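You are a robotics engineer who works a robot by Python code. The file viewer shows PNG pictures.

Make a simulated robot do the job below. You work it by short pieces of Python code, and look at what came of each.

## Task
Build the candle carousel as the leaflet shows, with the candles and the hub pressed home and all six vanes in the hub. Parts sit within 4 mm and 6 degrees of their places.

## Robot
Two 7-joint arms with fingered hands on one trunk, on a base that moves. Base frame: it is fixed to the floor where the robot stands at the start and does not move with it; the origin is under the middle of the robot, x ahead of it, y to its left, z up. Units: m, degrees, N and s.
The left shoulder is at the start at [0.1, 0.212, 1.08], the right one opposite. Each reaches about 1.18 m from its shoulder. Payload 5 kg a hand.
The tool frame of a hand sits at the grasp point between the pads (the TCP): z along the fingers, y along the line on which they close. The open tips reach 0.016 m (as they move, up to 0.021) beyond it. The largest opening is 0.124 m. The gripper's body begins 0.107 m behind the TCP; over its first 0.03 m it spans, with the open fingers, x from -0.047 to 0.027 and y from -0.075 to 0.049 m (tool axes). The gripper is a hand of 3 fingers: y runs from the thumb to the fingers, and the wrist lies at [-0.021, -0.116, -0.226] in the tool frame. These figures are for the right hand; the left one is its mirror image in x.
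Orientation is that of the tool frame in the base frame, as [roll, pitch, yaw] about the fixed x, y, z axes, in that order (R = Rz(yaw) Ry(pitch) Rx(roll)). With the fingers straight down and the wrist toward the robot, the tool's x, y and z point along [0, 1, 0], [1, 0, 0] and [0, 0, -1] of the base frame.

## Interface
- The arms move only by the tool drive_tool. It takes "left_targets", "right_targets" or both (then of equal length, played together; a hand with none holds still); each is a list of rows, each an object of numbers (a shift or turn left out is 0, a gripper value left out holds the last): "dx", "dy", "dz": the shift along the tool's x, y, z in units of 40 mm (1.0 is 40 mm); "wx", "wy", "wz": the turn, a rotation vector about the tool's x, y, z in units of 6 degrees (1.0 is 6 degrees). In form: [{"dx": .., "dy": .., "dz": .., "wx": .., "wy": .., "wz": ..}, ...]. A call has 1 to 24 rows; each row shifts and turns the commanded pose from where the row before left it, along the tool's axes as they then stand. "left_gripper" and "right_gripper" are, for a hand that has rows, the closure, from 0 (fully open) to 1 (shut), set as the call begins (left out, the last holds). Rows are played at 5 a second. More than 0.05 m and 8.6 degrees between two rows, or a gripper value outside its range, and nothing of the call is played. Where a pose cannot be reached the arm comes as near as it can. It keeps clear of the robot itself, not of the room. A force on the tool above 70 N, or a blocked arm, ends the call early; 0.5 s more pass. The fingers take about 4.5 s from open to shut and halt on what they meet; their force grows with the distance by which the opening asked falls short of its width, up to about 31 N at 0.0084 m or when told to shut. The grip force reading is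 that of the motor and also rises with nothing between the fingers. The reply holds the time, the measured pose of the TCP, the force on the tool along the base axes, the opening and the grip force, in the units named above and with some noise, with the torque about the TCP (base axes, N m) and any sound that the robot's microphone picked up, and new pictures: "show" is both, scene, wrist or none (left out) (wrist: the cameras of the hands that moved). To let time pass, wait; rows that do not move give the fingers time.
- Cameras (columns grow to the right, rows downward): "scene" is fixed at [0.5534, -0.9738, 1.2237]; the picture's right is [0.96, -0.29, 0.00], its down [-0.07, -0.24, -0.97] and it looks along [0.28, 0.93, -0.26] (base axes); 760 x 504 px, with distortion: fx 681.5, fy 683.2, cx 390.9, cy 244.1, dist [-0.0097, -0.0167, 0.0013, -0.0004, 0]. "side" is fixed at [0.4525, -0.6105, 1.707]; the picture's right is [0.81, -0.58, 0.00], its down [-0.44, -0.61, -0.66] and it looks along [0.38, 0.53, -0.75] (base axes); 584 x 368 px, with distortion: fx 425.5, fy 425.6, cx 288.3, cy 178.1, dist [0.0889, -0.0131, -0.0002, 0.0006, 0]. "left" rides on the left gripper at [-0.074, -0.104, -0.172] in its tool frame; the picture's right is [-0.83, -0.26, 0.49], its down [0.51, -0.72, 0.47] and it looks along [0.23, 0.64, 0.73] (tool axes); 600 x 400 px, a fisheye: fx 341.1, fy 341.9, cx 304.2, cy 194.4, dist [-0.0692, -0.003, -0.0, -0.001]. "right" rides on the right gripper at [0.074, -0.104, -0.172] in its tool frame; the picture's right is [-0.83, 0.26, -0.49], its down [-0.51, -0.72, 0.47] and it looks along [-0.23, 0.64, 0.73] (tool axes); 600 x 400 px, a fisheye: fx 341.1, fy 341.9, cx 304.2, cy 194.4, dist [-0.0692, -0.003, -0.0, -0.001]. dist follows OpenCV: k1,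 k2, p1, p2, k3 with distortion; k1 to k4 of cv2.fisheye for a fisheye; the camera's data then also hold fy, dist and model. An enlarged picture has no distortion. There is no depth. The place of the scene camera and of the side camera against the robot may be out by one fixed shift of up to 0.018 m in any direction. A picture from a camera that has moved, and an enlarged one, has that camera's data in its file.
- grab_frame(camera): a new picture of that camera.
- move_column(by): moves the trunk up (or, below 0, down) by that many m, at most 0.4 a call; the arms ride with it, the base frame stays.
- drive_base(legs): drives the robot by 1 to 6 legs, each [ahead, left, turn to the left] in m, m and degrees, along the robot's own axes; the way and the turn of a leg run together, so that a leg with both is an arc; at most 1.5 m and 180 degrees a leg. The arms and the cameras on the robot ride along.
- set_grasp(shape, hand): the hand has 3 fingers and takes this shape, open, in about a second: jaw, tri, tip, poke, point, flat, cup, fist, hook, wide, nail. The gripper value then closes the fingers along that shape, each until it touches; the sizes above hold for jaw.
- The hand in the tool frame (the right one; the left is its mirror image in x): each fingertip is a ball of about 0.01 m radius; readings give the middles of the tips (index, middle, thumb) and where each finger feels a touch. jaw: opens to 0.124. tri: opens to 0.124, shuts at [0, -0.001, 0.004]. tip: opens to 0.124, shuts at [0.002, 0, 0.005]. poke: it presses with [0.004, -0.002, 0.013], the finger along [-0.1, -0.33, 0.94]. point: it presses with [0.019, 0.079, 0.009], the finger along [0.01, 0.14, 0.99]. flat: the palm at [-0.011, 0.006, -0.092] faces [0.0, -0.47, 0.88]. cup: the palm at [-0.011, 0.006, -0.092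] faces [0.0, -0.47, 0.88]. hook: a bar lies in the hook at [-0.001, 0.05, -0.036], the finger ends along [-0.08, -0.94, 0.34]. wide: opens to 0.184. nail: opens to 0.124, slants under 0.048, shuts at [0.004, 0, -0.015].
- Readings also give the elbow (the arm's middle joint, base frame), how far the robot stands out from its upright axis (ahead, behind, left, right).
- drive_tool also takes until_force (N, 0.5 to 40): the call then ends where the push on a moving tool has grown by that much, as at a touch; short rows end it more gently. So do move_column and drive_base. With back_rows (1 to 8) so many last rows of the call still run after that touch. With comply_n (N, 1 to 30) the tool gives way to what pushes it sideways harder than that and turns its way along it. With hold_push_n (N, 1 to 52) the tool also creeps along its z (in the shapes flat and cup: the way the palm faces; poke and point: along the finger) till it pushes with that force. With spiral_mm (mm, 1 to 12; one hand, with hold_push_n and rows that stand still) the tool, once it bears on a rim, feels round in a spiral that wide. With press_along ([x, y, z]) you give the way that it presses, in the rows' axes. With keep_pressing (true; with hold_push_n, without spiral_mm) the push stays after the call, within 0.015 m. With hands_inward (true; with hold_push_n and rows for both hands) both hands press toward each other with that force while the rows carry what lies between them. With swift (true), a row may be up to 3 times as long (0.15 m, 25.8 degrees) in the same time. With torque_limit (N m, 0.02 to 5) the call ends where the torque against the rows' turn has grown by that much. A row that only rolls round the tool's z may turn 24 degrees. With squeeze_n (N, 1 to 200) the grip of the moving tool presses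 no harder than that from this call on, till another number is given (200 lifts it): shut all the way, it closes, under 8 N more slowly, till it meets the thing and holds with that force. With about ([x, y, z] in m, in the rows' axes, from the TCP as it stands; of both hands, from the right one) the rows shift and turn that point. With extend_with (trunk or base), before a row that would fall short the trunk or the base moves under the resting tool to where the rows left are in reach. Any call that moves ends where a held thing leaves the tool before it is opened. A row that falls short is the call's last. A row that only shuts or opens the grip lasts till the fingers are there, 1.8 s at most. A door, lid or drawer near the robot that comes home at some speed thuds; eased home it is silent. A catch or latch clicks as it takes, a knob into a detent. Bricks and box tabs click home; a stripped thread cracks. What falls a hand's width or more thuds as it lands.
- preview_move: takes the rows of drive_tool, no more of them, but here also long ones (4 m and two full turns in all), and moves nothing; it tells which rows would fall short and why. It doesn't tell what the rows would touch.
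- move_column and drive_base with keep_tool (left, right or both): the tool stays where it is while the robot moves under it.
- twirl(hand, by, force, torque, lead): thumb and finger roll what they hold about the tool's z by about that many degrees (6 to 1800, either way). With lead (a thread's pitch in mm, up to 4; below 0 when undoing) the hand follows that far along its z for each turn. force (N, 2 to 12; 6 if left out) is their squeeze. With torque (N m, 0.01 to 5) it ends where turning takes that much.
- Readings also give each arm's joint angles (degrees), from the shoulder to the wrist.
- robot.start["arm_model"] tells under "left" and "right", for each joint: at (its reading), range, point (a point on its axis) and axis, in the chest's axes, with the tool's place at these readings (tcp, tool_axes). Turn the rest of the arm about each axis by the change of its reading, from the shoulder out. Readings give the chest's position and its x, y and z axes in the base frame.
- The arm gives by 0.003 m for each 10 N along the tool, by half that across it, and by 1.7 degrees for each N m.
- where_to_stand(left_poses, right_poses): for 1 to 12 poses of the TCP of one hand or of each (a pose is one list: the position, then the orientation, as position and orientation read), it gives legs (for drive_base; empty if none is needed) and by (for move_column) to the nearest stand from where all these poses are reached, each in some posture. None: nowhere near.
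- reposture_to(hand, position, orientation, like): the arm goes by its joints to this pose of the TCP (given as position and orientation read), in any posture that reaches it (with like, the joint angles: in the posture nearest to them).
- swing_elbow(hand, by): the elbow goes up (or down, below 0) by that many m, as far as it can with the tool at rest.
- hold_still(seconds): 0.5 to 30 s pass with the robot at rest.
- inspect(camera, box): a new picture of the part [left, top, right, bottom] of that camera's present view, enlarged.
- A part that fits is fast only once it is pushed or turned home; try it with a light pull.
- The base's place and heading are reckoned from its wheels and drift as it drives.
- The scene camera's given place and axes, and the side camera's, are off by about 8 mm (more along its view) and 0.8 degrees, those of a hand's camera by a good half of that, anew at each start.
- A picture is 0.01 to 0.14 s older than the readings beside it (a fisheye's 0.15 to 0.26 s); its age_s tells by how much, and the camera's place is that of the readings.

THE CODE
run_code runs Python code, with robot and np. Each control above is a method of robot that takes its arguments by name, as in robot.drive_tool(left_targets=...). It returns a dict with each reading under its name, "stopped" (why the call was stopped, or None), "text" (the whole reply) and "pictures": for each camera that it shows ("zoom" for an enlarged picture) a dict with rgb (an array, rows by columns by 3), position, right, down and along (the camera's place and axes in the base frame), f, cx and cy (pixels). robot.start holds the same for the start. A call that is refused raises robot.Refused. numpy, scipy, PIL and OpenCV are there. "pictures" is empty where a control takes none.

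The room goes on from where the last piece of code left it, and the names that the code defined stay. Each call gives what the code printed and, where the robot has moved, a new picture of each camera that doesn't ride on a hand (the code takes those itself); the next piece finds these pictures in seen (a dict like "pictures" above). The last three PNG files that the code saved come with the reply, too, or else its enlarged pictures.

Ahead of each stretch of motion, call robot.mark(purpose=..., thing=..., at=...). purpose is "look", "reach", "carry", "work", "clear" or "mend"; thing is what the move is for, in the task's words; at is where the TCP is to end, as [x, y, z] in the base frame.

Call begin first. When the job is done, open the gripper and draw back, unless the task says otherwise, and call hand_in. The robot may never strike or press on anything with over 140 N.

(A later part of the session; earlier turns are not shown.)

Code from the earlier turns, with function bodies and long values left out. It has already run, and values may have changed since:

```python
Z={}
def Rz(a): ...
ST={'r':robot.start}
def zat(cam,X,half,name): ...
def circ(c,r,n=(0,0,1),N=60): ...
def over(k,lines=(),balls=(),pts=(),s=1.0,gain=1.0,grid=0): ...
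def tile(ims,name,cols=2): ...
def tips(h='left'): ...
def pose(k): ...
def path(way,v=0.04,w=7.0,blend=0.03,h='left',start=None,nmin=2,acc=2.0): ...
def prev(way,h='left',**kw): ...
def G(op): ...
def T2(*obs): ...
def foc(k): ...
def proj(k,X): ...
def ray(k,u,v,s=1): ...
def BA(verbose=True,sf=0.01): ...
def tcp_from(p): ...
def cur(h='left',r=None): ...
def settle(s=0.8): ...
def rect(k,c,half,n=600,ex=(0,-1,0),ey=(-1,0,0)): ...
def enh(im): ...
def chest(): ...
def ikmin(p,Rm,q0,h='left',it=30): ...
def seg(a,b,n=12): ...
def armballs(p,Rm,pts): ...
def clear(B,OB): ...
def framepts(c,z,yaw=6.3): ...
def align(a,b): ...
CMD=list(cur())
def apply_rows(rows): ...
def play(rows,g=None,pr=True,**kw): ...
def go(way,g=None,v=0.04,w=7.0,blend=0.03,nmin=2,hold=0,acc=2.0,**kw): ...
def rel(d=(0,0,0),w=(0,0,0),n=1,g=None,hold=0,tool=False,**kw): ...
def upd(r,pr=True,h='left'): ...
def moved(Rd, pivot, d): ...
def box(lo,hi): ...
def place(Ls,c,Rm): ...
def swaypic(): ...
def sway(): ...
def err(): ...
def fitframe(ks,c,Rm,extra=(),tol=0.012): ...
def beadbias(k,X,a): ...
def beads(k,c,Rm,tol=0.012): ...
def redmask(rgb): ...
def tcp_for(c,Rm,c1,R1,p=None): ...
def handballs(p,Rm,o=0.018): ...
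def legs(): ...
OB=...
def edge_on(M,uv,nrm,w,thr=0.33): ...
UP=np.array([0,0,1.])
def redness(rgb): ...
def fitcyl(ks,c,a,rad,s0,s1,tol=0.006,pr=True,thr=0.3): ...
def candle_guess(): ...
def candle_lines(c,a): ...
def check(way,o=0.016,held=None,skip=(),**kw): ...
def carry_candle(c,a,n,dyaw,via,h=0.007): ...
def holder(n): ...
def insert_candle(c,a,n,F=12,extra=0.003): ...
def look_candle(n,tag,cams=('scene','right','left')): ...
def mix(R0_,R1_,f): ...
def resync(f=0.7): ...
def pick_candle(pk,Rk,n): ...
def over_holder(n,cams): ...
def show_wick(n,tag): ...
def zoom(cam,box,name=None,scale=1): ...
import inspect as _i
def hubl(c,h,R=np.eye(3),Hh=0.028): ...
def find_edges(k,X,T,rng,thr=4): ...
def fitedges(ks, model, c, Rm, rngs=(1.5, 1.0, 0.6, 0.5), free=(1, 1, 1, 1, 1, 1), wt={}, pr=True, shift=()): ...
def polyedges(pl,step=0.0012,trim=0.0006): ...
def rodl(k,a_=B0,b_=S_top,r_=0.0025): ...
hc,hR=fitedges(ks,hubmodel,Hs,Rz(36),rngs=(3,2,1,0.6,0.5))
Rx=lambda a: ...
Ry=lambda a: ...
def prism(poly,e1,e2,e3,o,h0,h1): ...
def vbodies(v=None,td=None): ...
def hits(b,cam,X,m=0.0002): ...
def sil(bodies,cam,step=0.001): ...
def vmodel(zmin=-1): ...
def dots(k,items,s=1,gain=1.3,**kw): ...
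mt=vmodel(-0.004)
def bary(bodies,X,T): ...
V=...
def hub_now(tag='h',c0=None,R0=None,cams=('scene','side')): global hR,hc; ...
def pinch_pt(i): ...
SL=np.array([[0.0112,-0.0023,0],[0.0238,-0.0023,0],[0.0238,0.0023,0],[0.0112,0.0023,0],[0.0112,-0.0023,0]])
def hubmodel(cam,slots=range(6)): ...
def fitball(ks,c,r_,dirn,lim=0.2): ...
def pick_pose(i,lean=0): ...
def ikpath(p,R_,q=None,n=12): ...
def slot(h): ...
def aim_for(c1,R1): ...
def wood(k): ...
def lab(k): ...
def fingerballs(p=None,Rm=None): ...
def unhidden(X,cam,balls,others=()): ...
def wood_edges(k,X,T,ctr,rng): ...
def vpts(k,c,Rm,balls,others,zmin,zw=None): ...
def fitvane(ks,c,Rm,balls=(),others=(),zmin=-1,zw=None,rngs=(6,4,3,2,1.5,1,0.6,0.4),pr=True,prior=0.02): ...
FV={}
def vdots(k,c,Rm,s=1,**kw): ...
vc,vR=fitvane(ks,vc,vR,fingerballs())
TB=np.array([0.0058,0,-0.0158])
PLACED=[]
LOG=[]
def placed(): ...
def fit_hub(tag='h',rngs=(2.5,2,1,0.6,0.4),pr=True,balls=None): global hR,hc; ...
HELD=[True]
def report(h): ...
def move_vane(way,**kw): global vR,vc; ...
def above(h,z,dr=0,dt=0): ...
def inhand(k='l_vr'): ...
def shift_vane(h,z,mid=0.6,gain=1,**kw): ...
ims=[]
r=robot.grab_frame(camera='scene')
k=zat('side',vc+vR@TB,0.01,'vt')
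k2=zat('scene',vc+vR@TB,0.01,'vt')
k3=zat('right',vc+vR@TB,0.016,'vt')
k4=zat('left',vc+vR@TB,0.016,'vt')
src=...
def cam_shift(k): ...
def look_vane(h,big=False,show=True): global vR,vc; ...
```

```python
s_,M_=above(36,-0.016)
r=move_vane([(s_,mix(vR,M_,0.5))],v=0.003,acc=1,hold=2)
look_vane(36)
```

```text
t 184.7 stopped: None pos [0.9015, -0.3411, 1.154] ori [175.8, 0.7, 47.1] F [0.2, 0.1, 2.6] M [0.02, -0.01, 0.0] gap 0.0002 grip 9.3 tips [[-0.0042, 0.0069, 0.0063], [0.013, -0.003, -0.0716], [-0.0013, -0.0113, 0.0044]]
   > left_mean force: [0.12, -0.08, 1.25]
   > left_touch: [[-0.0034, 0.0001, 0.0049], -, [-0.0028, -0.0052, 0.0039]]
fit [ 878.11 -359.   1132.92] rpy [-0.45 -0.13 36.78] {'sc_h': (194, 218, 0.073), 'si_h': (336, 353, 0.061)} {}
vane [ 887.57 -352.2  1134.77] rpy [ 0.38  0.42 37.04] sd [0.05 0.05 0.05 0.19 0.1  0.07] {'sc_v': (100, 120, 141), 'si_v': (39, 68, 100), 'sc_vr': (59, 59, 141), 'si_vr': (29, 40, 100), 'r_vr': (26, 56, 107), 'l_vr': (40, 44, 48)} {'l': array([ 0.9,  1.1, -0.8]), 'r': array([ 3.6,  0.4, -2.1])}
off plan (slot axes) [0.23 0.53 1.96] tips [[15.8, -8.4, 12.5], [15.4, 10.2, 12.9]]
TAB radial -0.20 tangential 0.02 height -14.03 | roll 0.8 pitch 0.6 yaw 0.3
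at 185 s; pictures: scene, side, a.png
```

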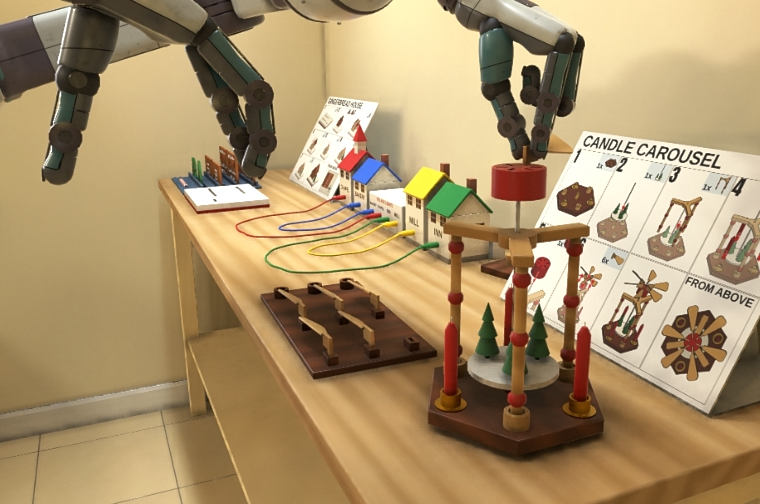

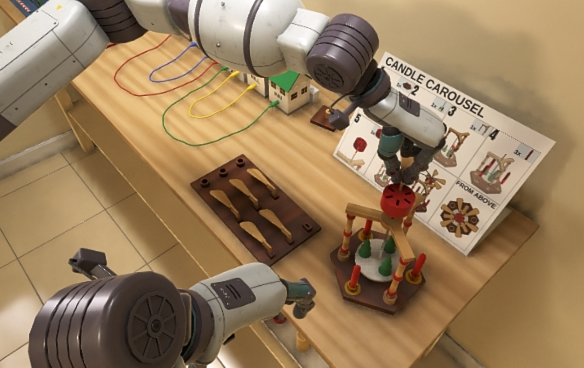

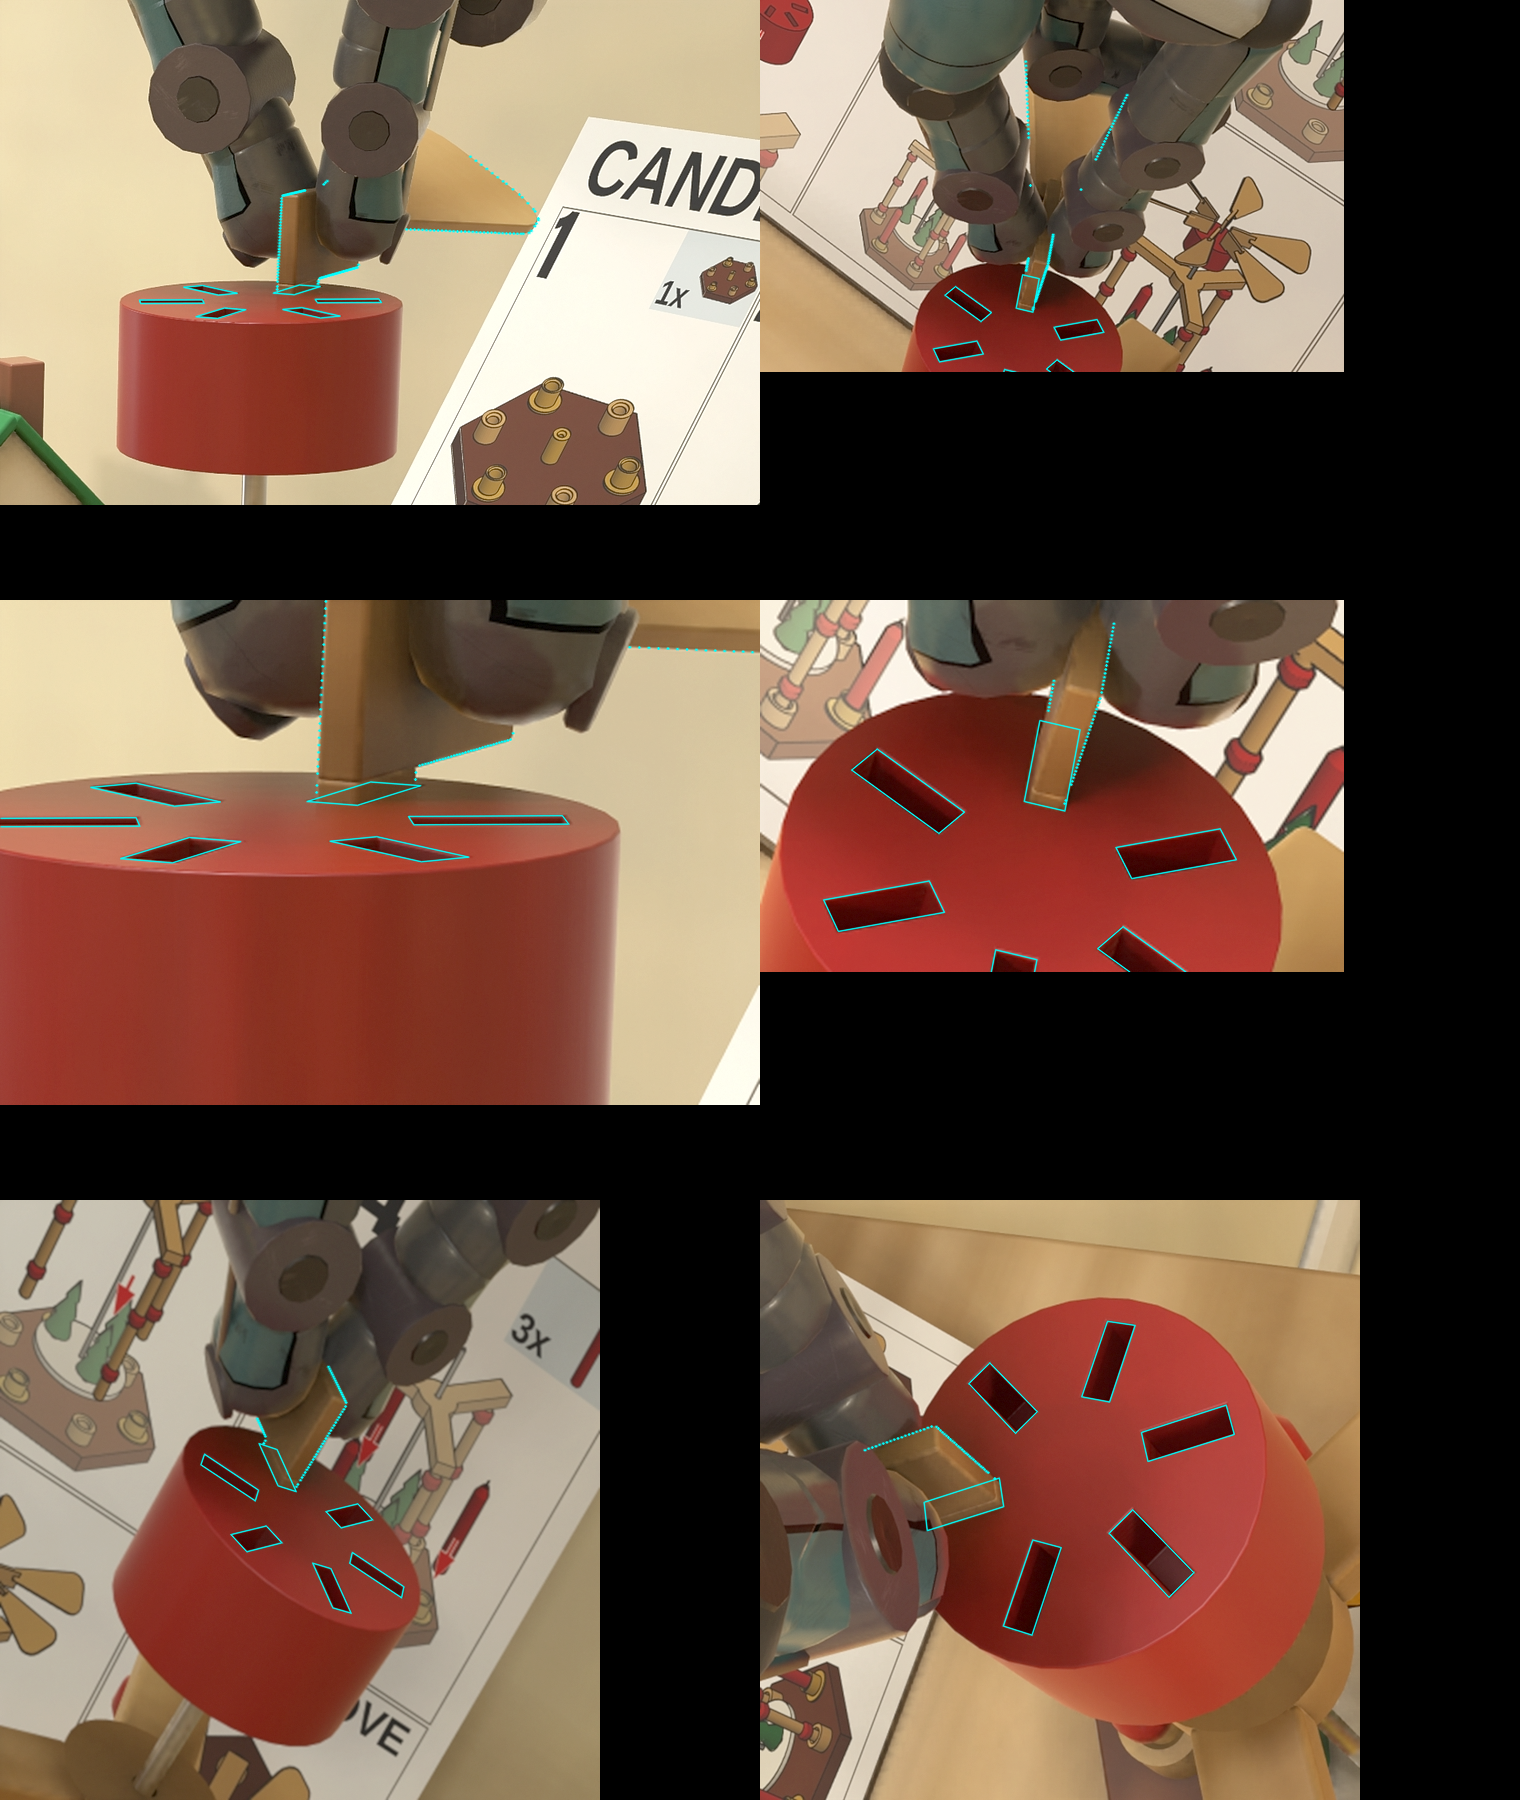

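```python
k=zat('left',hc+hR@[-0.009,0.015,-0.004]+FV['sh']['l'],0.018,'sd'); s=FV['sh']['l']
tile([over(k,gain=2.2,lines=[hc+s+(SL-[0,0,d])@(hR@Rz(60*i)).T for i in range(6)]) for d in(0,0.014,0.016)]+[over(k,gain=2.2)],'a.png')
```

```text
at 185 s; pictures: a.png
```

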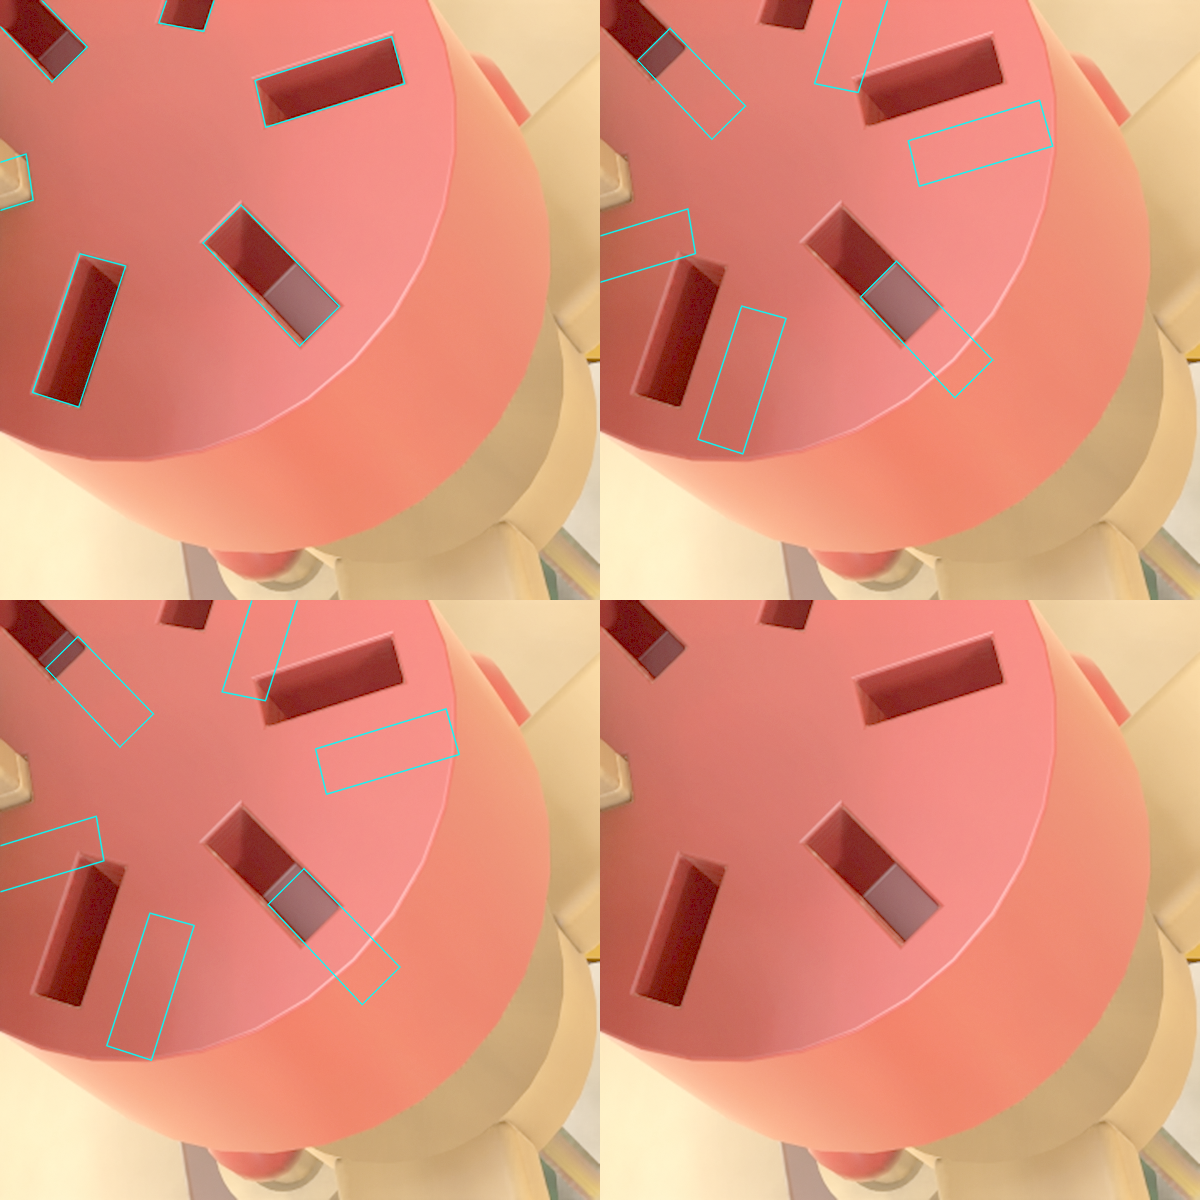

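```python
def yaw_of(R_): return np.degrees(np.arctan2(R_[1,0],R_[0,0]))
def turn_rotor(ang):
    global hc,hR,vc,vR
    p0,R0=CMD; ax=np.array([0.8788,-0.3595,hc[2]]); n=12; way=[]
    for t in np.linspace(0,1,n+1)[1:]:
        Rd=Rz(ang*t); way.append((hc+(ax-hc)*min(1,2*t)+Rd@(p0-hc)+[0,0,0.0012*min(1,4*t,4*(1-t))],Rd@R0))
    robot.mark(purpose='work',thing='hub',at=[float(x) for x in way[-1][0]])
    r=go(way,w=7,blend=0,acc=2.5,hold=0)
    vc=ax+Rd@(vc-hc); vR=Rd@vR; hc=ax; hR=Rz(yaw_of(hR)+ang); return r
r=turn_rotor(96-yaw_of(slot(36)[1]))
look_vane(96,big=True)
```

```text
t 187.2 stopped: None pos [0.8753, -0.3302, 1.1518] ori [175.6, 0.9, 106.8] F [-0.4, 1.3, 2.8] M [-0.03, -0.04, 0.0] gap 0.0002 grip 10.0 tips [[-0.0042, 0.0069, 0.0063], [0.013, -0.003, -0.0716], [-0.0013, -0.0113, 0.0044]]
   > left_touch: [[-0.0029, -0.0002, 0.0045], -, [-0.0028, -0.0038, 0.0039]]
fit [ 876.53 -359.36 1132.9 ] rpy [-0.74  0.24 92.9 ] {'sc_h': (208, 220, 0.043), 'si_h': (287, 319, 0.064)} {}
vane [ 876.33 -347.61 1134.61] rpy [-0.34  0.74 95.97] sd [0.06 0.05 0.05 0.06 0.13 0.09] {'sc_v': (107, 122, 160), 'si_v': (60, 70, 113), 'sc_vr': (64, 66, 160), 'si_vr': (38, 39, 113), 'r_vr': (16, 119, 194), 'l_vr': (37, 37, 49)} {'l': array([ 2.5,  1. , -1.4]), 'r': array([ 3.4,  0.4, -2.1])}
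off plan (slot axes) [ 0.29  1.23 -0.17] tips [[15.3, -11.0, 11.9], [14.7, 7.5, 12.4]]
TAB radial -0.10 tangential -0.00 height -14.09 | roll 0.4 pitch 0.5 yaw 3.1
at 187 s; pictures: scene, side, a.png
```

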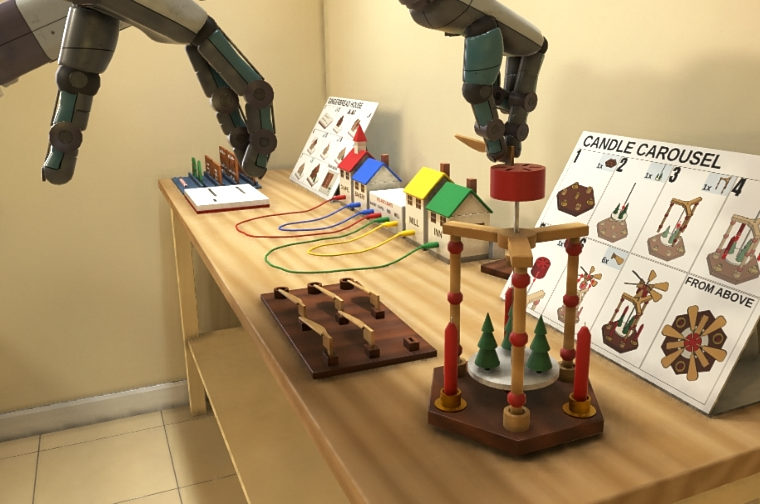

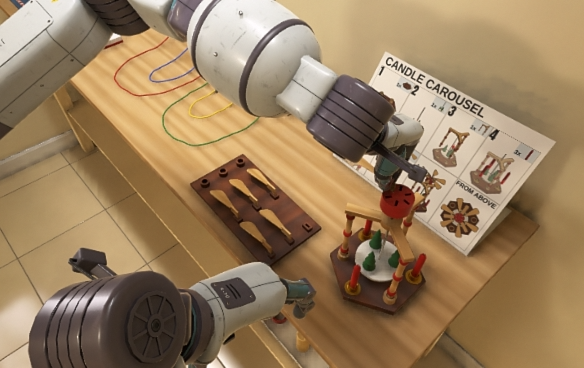

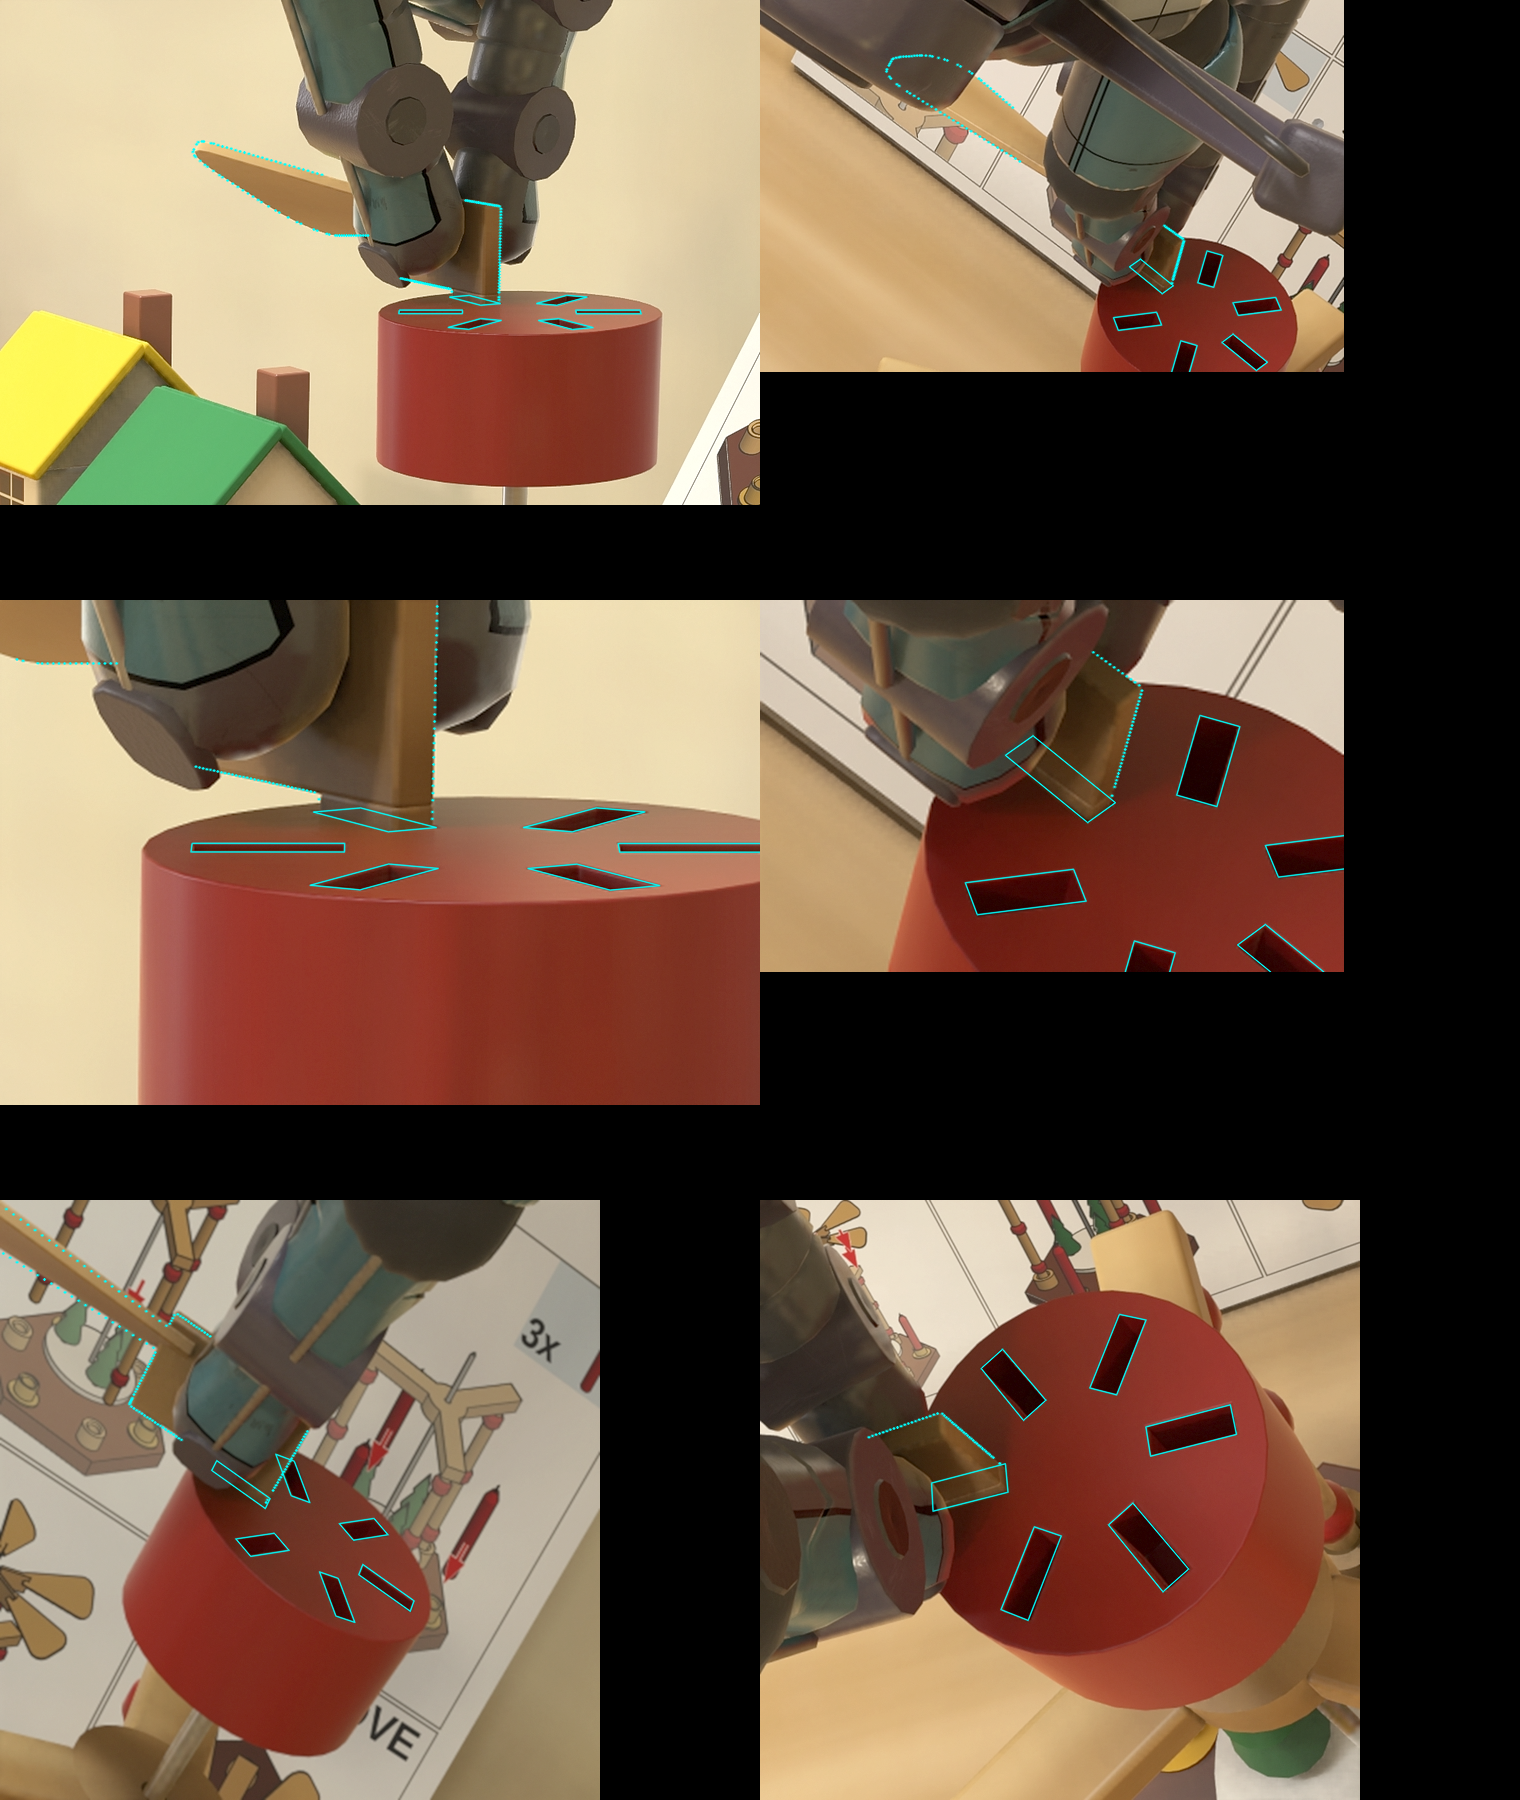

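```python
def refit_tray(i,pr=True):
    c_,R_=V[i]; ks=[zat(cam,c_+R_@[0.045,0,0.005],0.05,'tv') for cam in('scene','side')]+[zat(cam,c_+R_@[0.014,0,0.003],0.024,'tvr') for cam in('scene','side')]
    V[i]=fitedges(ks,mt,c_,R_,rngs=(4,3,2.5,2,1.5,1,0.6,0.5),pr=pr); print('  moved',(V[i][0]-c_)*1000); return ks
for i in(1,2,3,4,5): ks=refit_tray(i)
tile([dots(k,[(mt,*V[5])],s=0.7) for k in ks],'b.png')
AX=np.array([0.8788,-0.3595,1.133])
OB['rotor']=np.concatenate([circ(AX+[0,0,z],r_,UP) for r_,z in((0.03,0.02),(0.05,0.02),(0.075,0.023),(0.1,0.026),(0.116,0.02),(0.116,0.008))])
def approach_way(i,hover=0.012):
    pg,Rg=pick_pose(i,6); p0,R0=CMD; top=np.array([p0[0],p0[1],1.2]); over_=np.array([pg[0],pg[1],1.13]); d=(over_-AX)[:2]; d/=np.linalg.norm(d); out=np.r_[AX[:2]+d*0.17,1.2]
    return [(top,R0),(out,mix(R0,Rg,0.6)),(over_-[0,0,0.05],Rg),(pg+[0,0,hover],Rg)]
PIN=np.array([0.0165,0,0.0115])
way=approach_way(5); check(way,o=0.018,blend=0.02); prev(way)
```

```text
fit [699.53 -75.65 885.85] rpy [ 0.4   5.01 94.47] {'sc_tv': (156, 207, 0.104), 'si_tv': (233, 236, 0.034), 'sc_tvr': (138, 157, 0.137), 'si_tvr': (152, 155, 0.034)} {}
  moved [-1.283  -0.041   0.0941]
fit [755.46 -71.24 885.91] rpy [ 0.4   5.07 94.38] {'sc_tv': (178, 218, 0.057), 'si_tv': (233, 235, 0.037), 'sc_tvr': (145, 173, 0.076), 'si_tvr': (157, 157, 0.041)} {}
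  moved [-1.1632 -0.1318 -0.0499]
fit [811.3  -66.69 885.99] rpy [ 0.36  5.13 94.32] {'sc_tv': (220, 231, 0.069), 'si_tv': (228, 234, 0.032), 'sc_tvr': (179, 186, 0.064), 'si_tvr': (143, 161, 0.051)} {}
  moved [-1.1569 -0.3882  0.0235]
fit [ 709.25 -200.49  886.  ] rpy [ 0.34  5.12 94.46] {'sc_tv': (208, 222, 0.102), 'si_tv': (232, 233, 0.031), 'sc_tvr': (164, 164, 0.04), 'si_tvr': (145, 146, 0.03)} {}
  moved [-1.9022  0.2935 -0.0977]
fit [ 765.08 -196.16  886.13] rpy [ 0.43  5.1  94.38] {'sc_tv': (227, 235, 0.036), 'si_tv': (232, 233, 0.041), 'sc_tvr': (175, 180, 0.03), 'si_tvr': (146, 148, 0.052)} {}
  moved [-1.924  -0.1289 -0.0299]
clear {'frame': (74, 'thumb'), 'rod': (35, 'thumb'), 'leaflet': (242, 'fing'), 'candles': (143, 'fing'), 'rhand': (118, 'cam'), 'hub': (4, 'thumb'), 'rotor': (-9, 'fing')} joint margin 15 elbow end [0.61 0.26 1.27]
15 every row is in reach
left fingertips at the last pose, as now bent (base frame): [[0.77, -0.179, 0.908], [0.751, -0.158, 0.982], [0.751, -0.18, 0.908]]
at 187 s; pictures: scene, side, b.png
```

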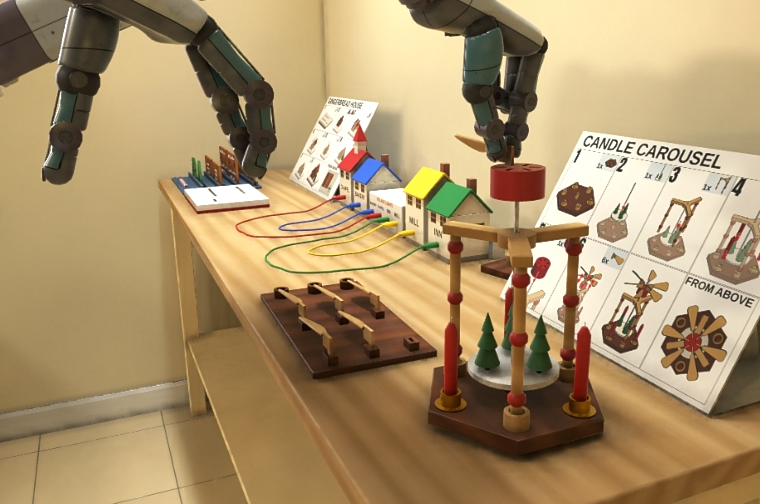

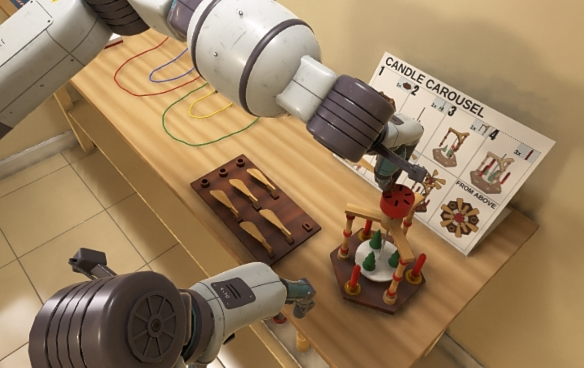

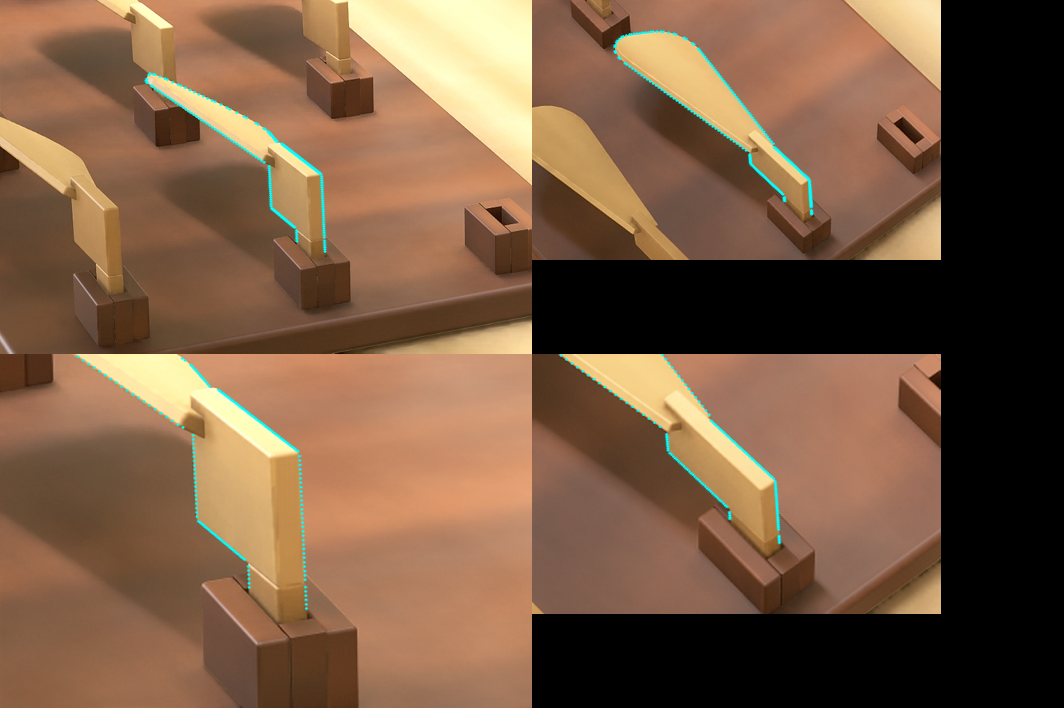

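```python
PC=np.array([-0.0018,-0.0013,0.0045])
def release(op=0.012):
    global vc,vR
    p0,R0=CMD; top=np.array([p0[0],p0[1],1.195])
    robot.mark(purpose='clear',thing='vane',at=[float(x) for x in top])
    rel(g=G(op),pr=False); go([(top,R0)],v=0.02,acc=1.5,pr=True); HELD[0]=False
def look_placed(h):
    global vc,vR
    HELD[0]=True; lc,lR=hR.T@(vc-hc),hR.T@vR; settle(1.0); fit_hub(rngs=(4,3,2.5,2,1,0.6,0.4)); vc,vR=hc+hR@lc,hR@lR
    ks=[zat(c_,vc+vR@[0.035,0,0.0],0.06,'v') for c_ in('scene','side')]
    vc,vR=fitvane(ks,vc,vR,fingerballs(),placed(),zw=hc[2]+0.0005); report(h); HELD[0]=False
    return [vdots(k,vc,vR,lines=[hc+SL@(hR@Rz(60*i)).T for i in range(6)]) for k in ks]
def reach_vane(i):
    way=approach_way(i,0)[1:]
    assert check(way,o=0.018,blend=0.03,skip=('hub',))>8
    robot.mark(purpose='reach',thing='vane',at=[float(x) for x in way[-1][0]])
    go(way,g=G(0.016),v=0.04,blend=0.03,acc=3); settle(0.8); err()
    return look_pinch(i)
def look_pinch(i):
    t=np.array(ST['r']['left_fingertips']); tp=CMD[0]+t@CMD[1].T; Rm=CMD[1]
    ks=[zat(c_,(tp[0]+tp[2])/2,0.028 if c_ in('scene','side') else 0.035,'pn') for c_ in('scene','side','right','left')]
    c_,R_=V[i]; B=fingerballs()
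    def m(cam):
        X,T=mt(cam); ok=unhidden(c_+X@R_.T,c_+R_@cam,B); return X[ok],T[ok]
    tp=tips(); ci,ri,e=fitball(ks[:3],tp[0],0.0095,Rm@np.array([0,-0.3,0.95]),-0.3); ct,rt,e2=fitball(ks[:3],tp[2],0.0105,Rm@np.array([0,0.6,0.8]),0.0)
    print('index',np.round((ci-c_)@R_*1000,1),round(ri*1000,1),round(e,2),'thumb',np.round((ct-c_)@R_*1000,1),round(rt*1000,1),round(e2,2),'| by aim',np.round((CMD[0]+t[[0,2]]@CMD[1].T-c_)@R_*1000,1).tolist(),'| by reading',np.round((tp[[0,2]]-c_)@R_*1000,1).tolist())
    return [dots(k,[(m,c_,R_)],balls=[(ci,ri),(ct,rt)]) for k in ks]
release()
im1=look_placed(96); tile(im1,'a.png')
```

```text
t 190.1 stopped: None pos [0.8771, -0.3305, 1.1959] ori [175.6, 0.7, 106.6] F [0.5, -0.6, 0.3] M [0.01, 0.01, -0.01] gap 0.0121 grip 0.1 tips [[-0.0037, 0.0165, 0.0059], [0.0134, -0.0043, -0.0565], [-0.0005, -0.0168, 0.0023]]
fit [ 878.8  -358.05 1132.92] rpy [-0.28  0.51 93.2 ] {'sc_h': (201, 220, 0.072), 'si_h': (316, 355, 0.065)} {}
vane [ 877.59 -346.07 1135.44] rpy [-3.26  3.75 93.11] sd [0.07 0.08 0.06 0.06 0.11 0.07] {'sc_v': (134, 223, 224), 'si_v': (163, 209, 235)} {}
TAB radial -0.60 tangential -0.30 height -13.45 | roll -3.0 pitch 3.2 yaw 0.0
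at 190 s; pictures: scene, side, a.png
```

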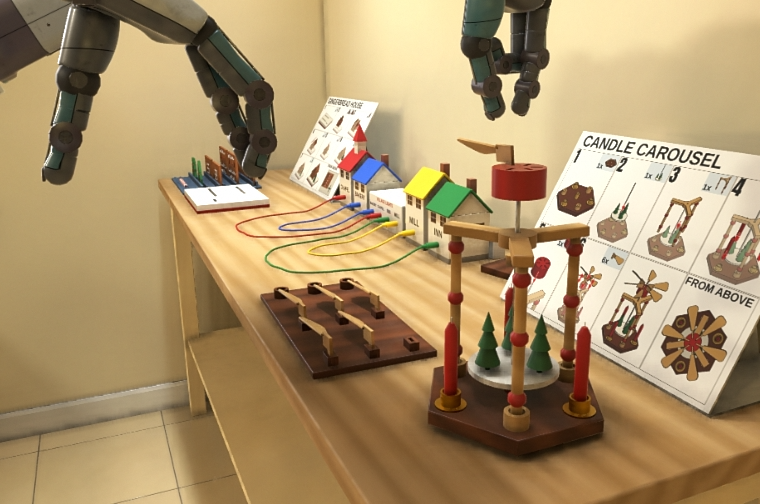

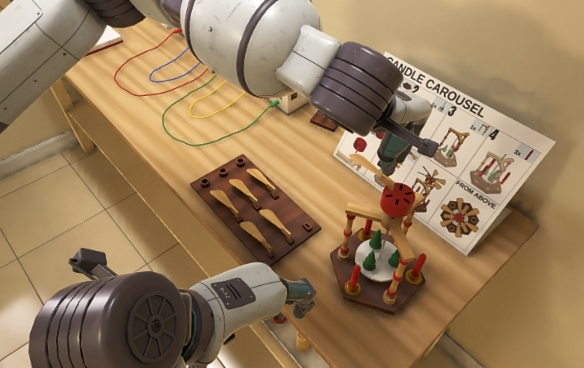

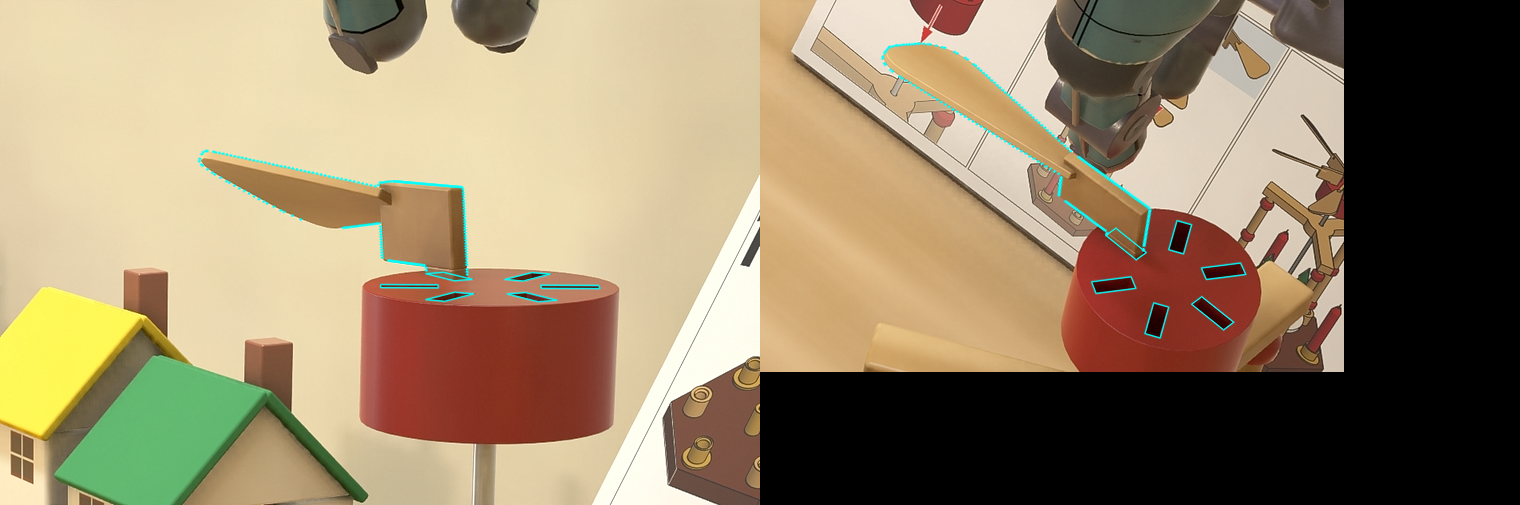

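```python
PLACED.append((hR.T@(vc-hc),hR.T@vR))
tile(reach_vane(5),'a.png')
```

```text
clear {'frame': (100, 'fing'), 'rod': (71, 'thumb'), 'leaflet': (237, 'fing'), 'candles': (143, 'fing'), 'rhand': (119, 'cam'), 'rotor': (22, 'thumb')} joint margin 16 elbow end [0.61 0.26 1.27]
t 193.5 stopped: None pos [0.7628, -0.1772, 0.9008] ori [176.4, 5.8, 102.6] F [1.0, -0.2, -0.5] M [0.03, 0.02, 0.0] gap 0.0151 grip 0.1 tips [[-0.0026, 0.0175, 0.0056], [0.0134, -0.0043, -0.0565], [0.0003, -0.0183, 0.0034]]
cam-tcp [ 0.7632 -0.1767  0.9001] off aim mm [-1.2 -0.4 -0.4] deg [0.33 0.05 0.31] | reading off aim [-1.6 -0.9  0.3] | idle hand seen [-0.05 -0.25] [0.5318, -0.4208, 1.1667]
index [ 18.6 -17.5  11.2] 9.6 0.2 thumb [15.2 20.4 11.1] 11.2 0.13 | by aim [[18.3, -18.8, 11.9], [16.3, 17.2, 11.2]] | by reading [[18.2, -17.6, 11.5], [15.9, 18.3, 10.7]]
at 193 s; pictures: scene, side, a.png
```

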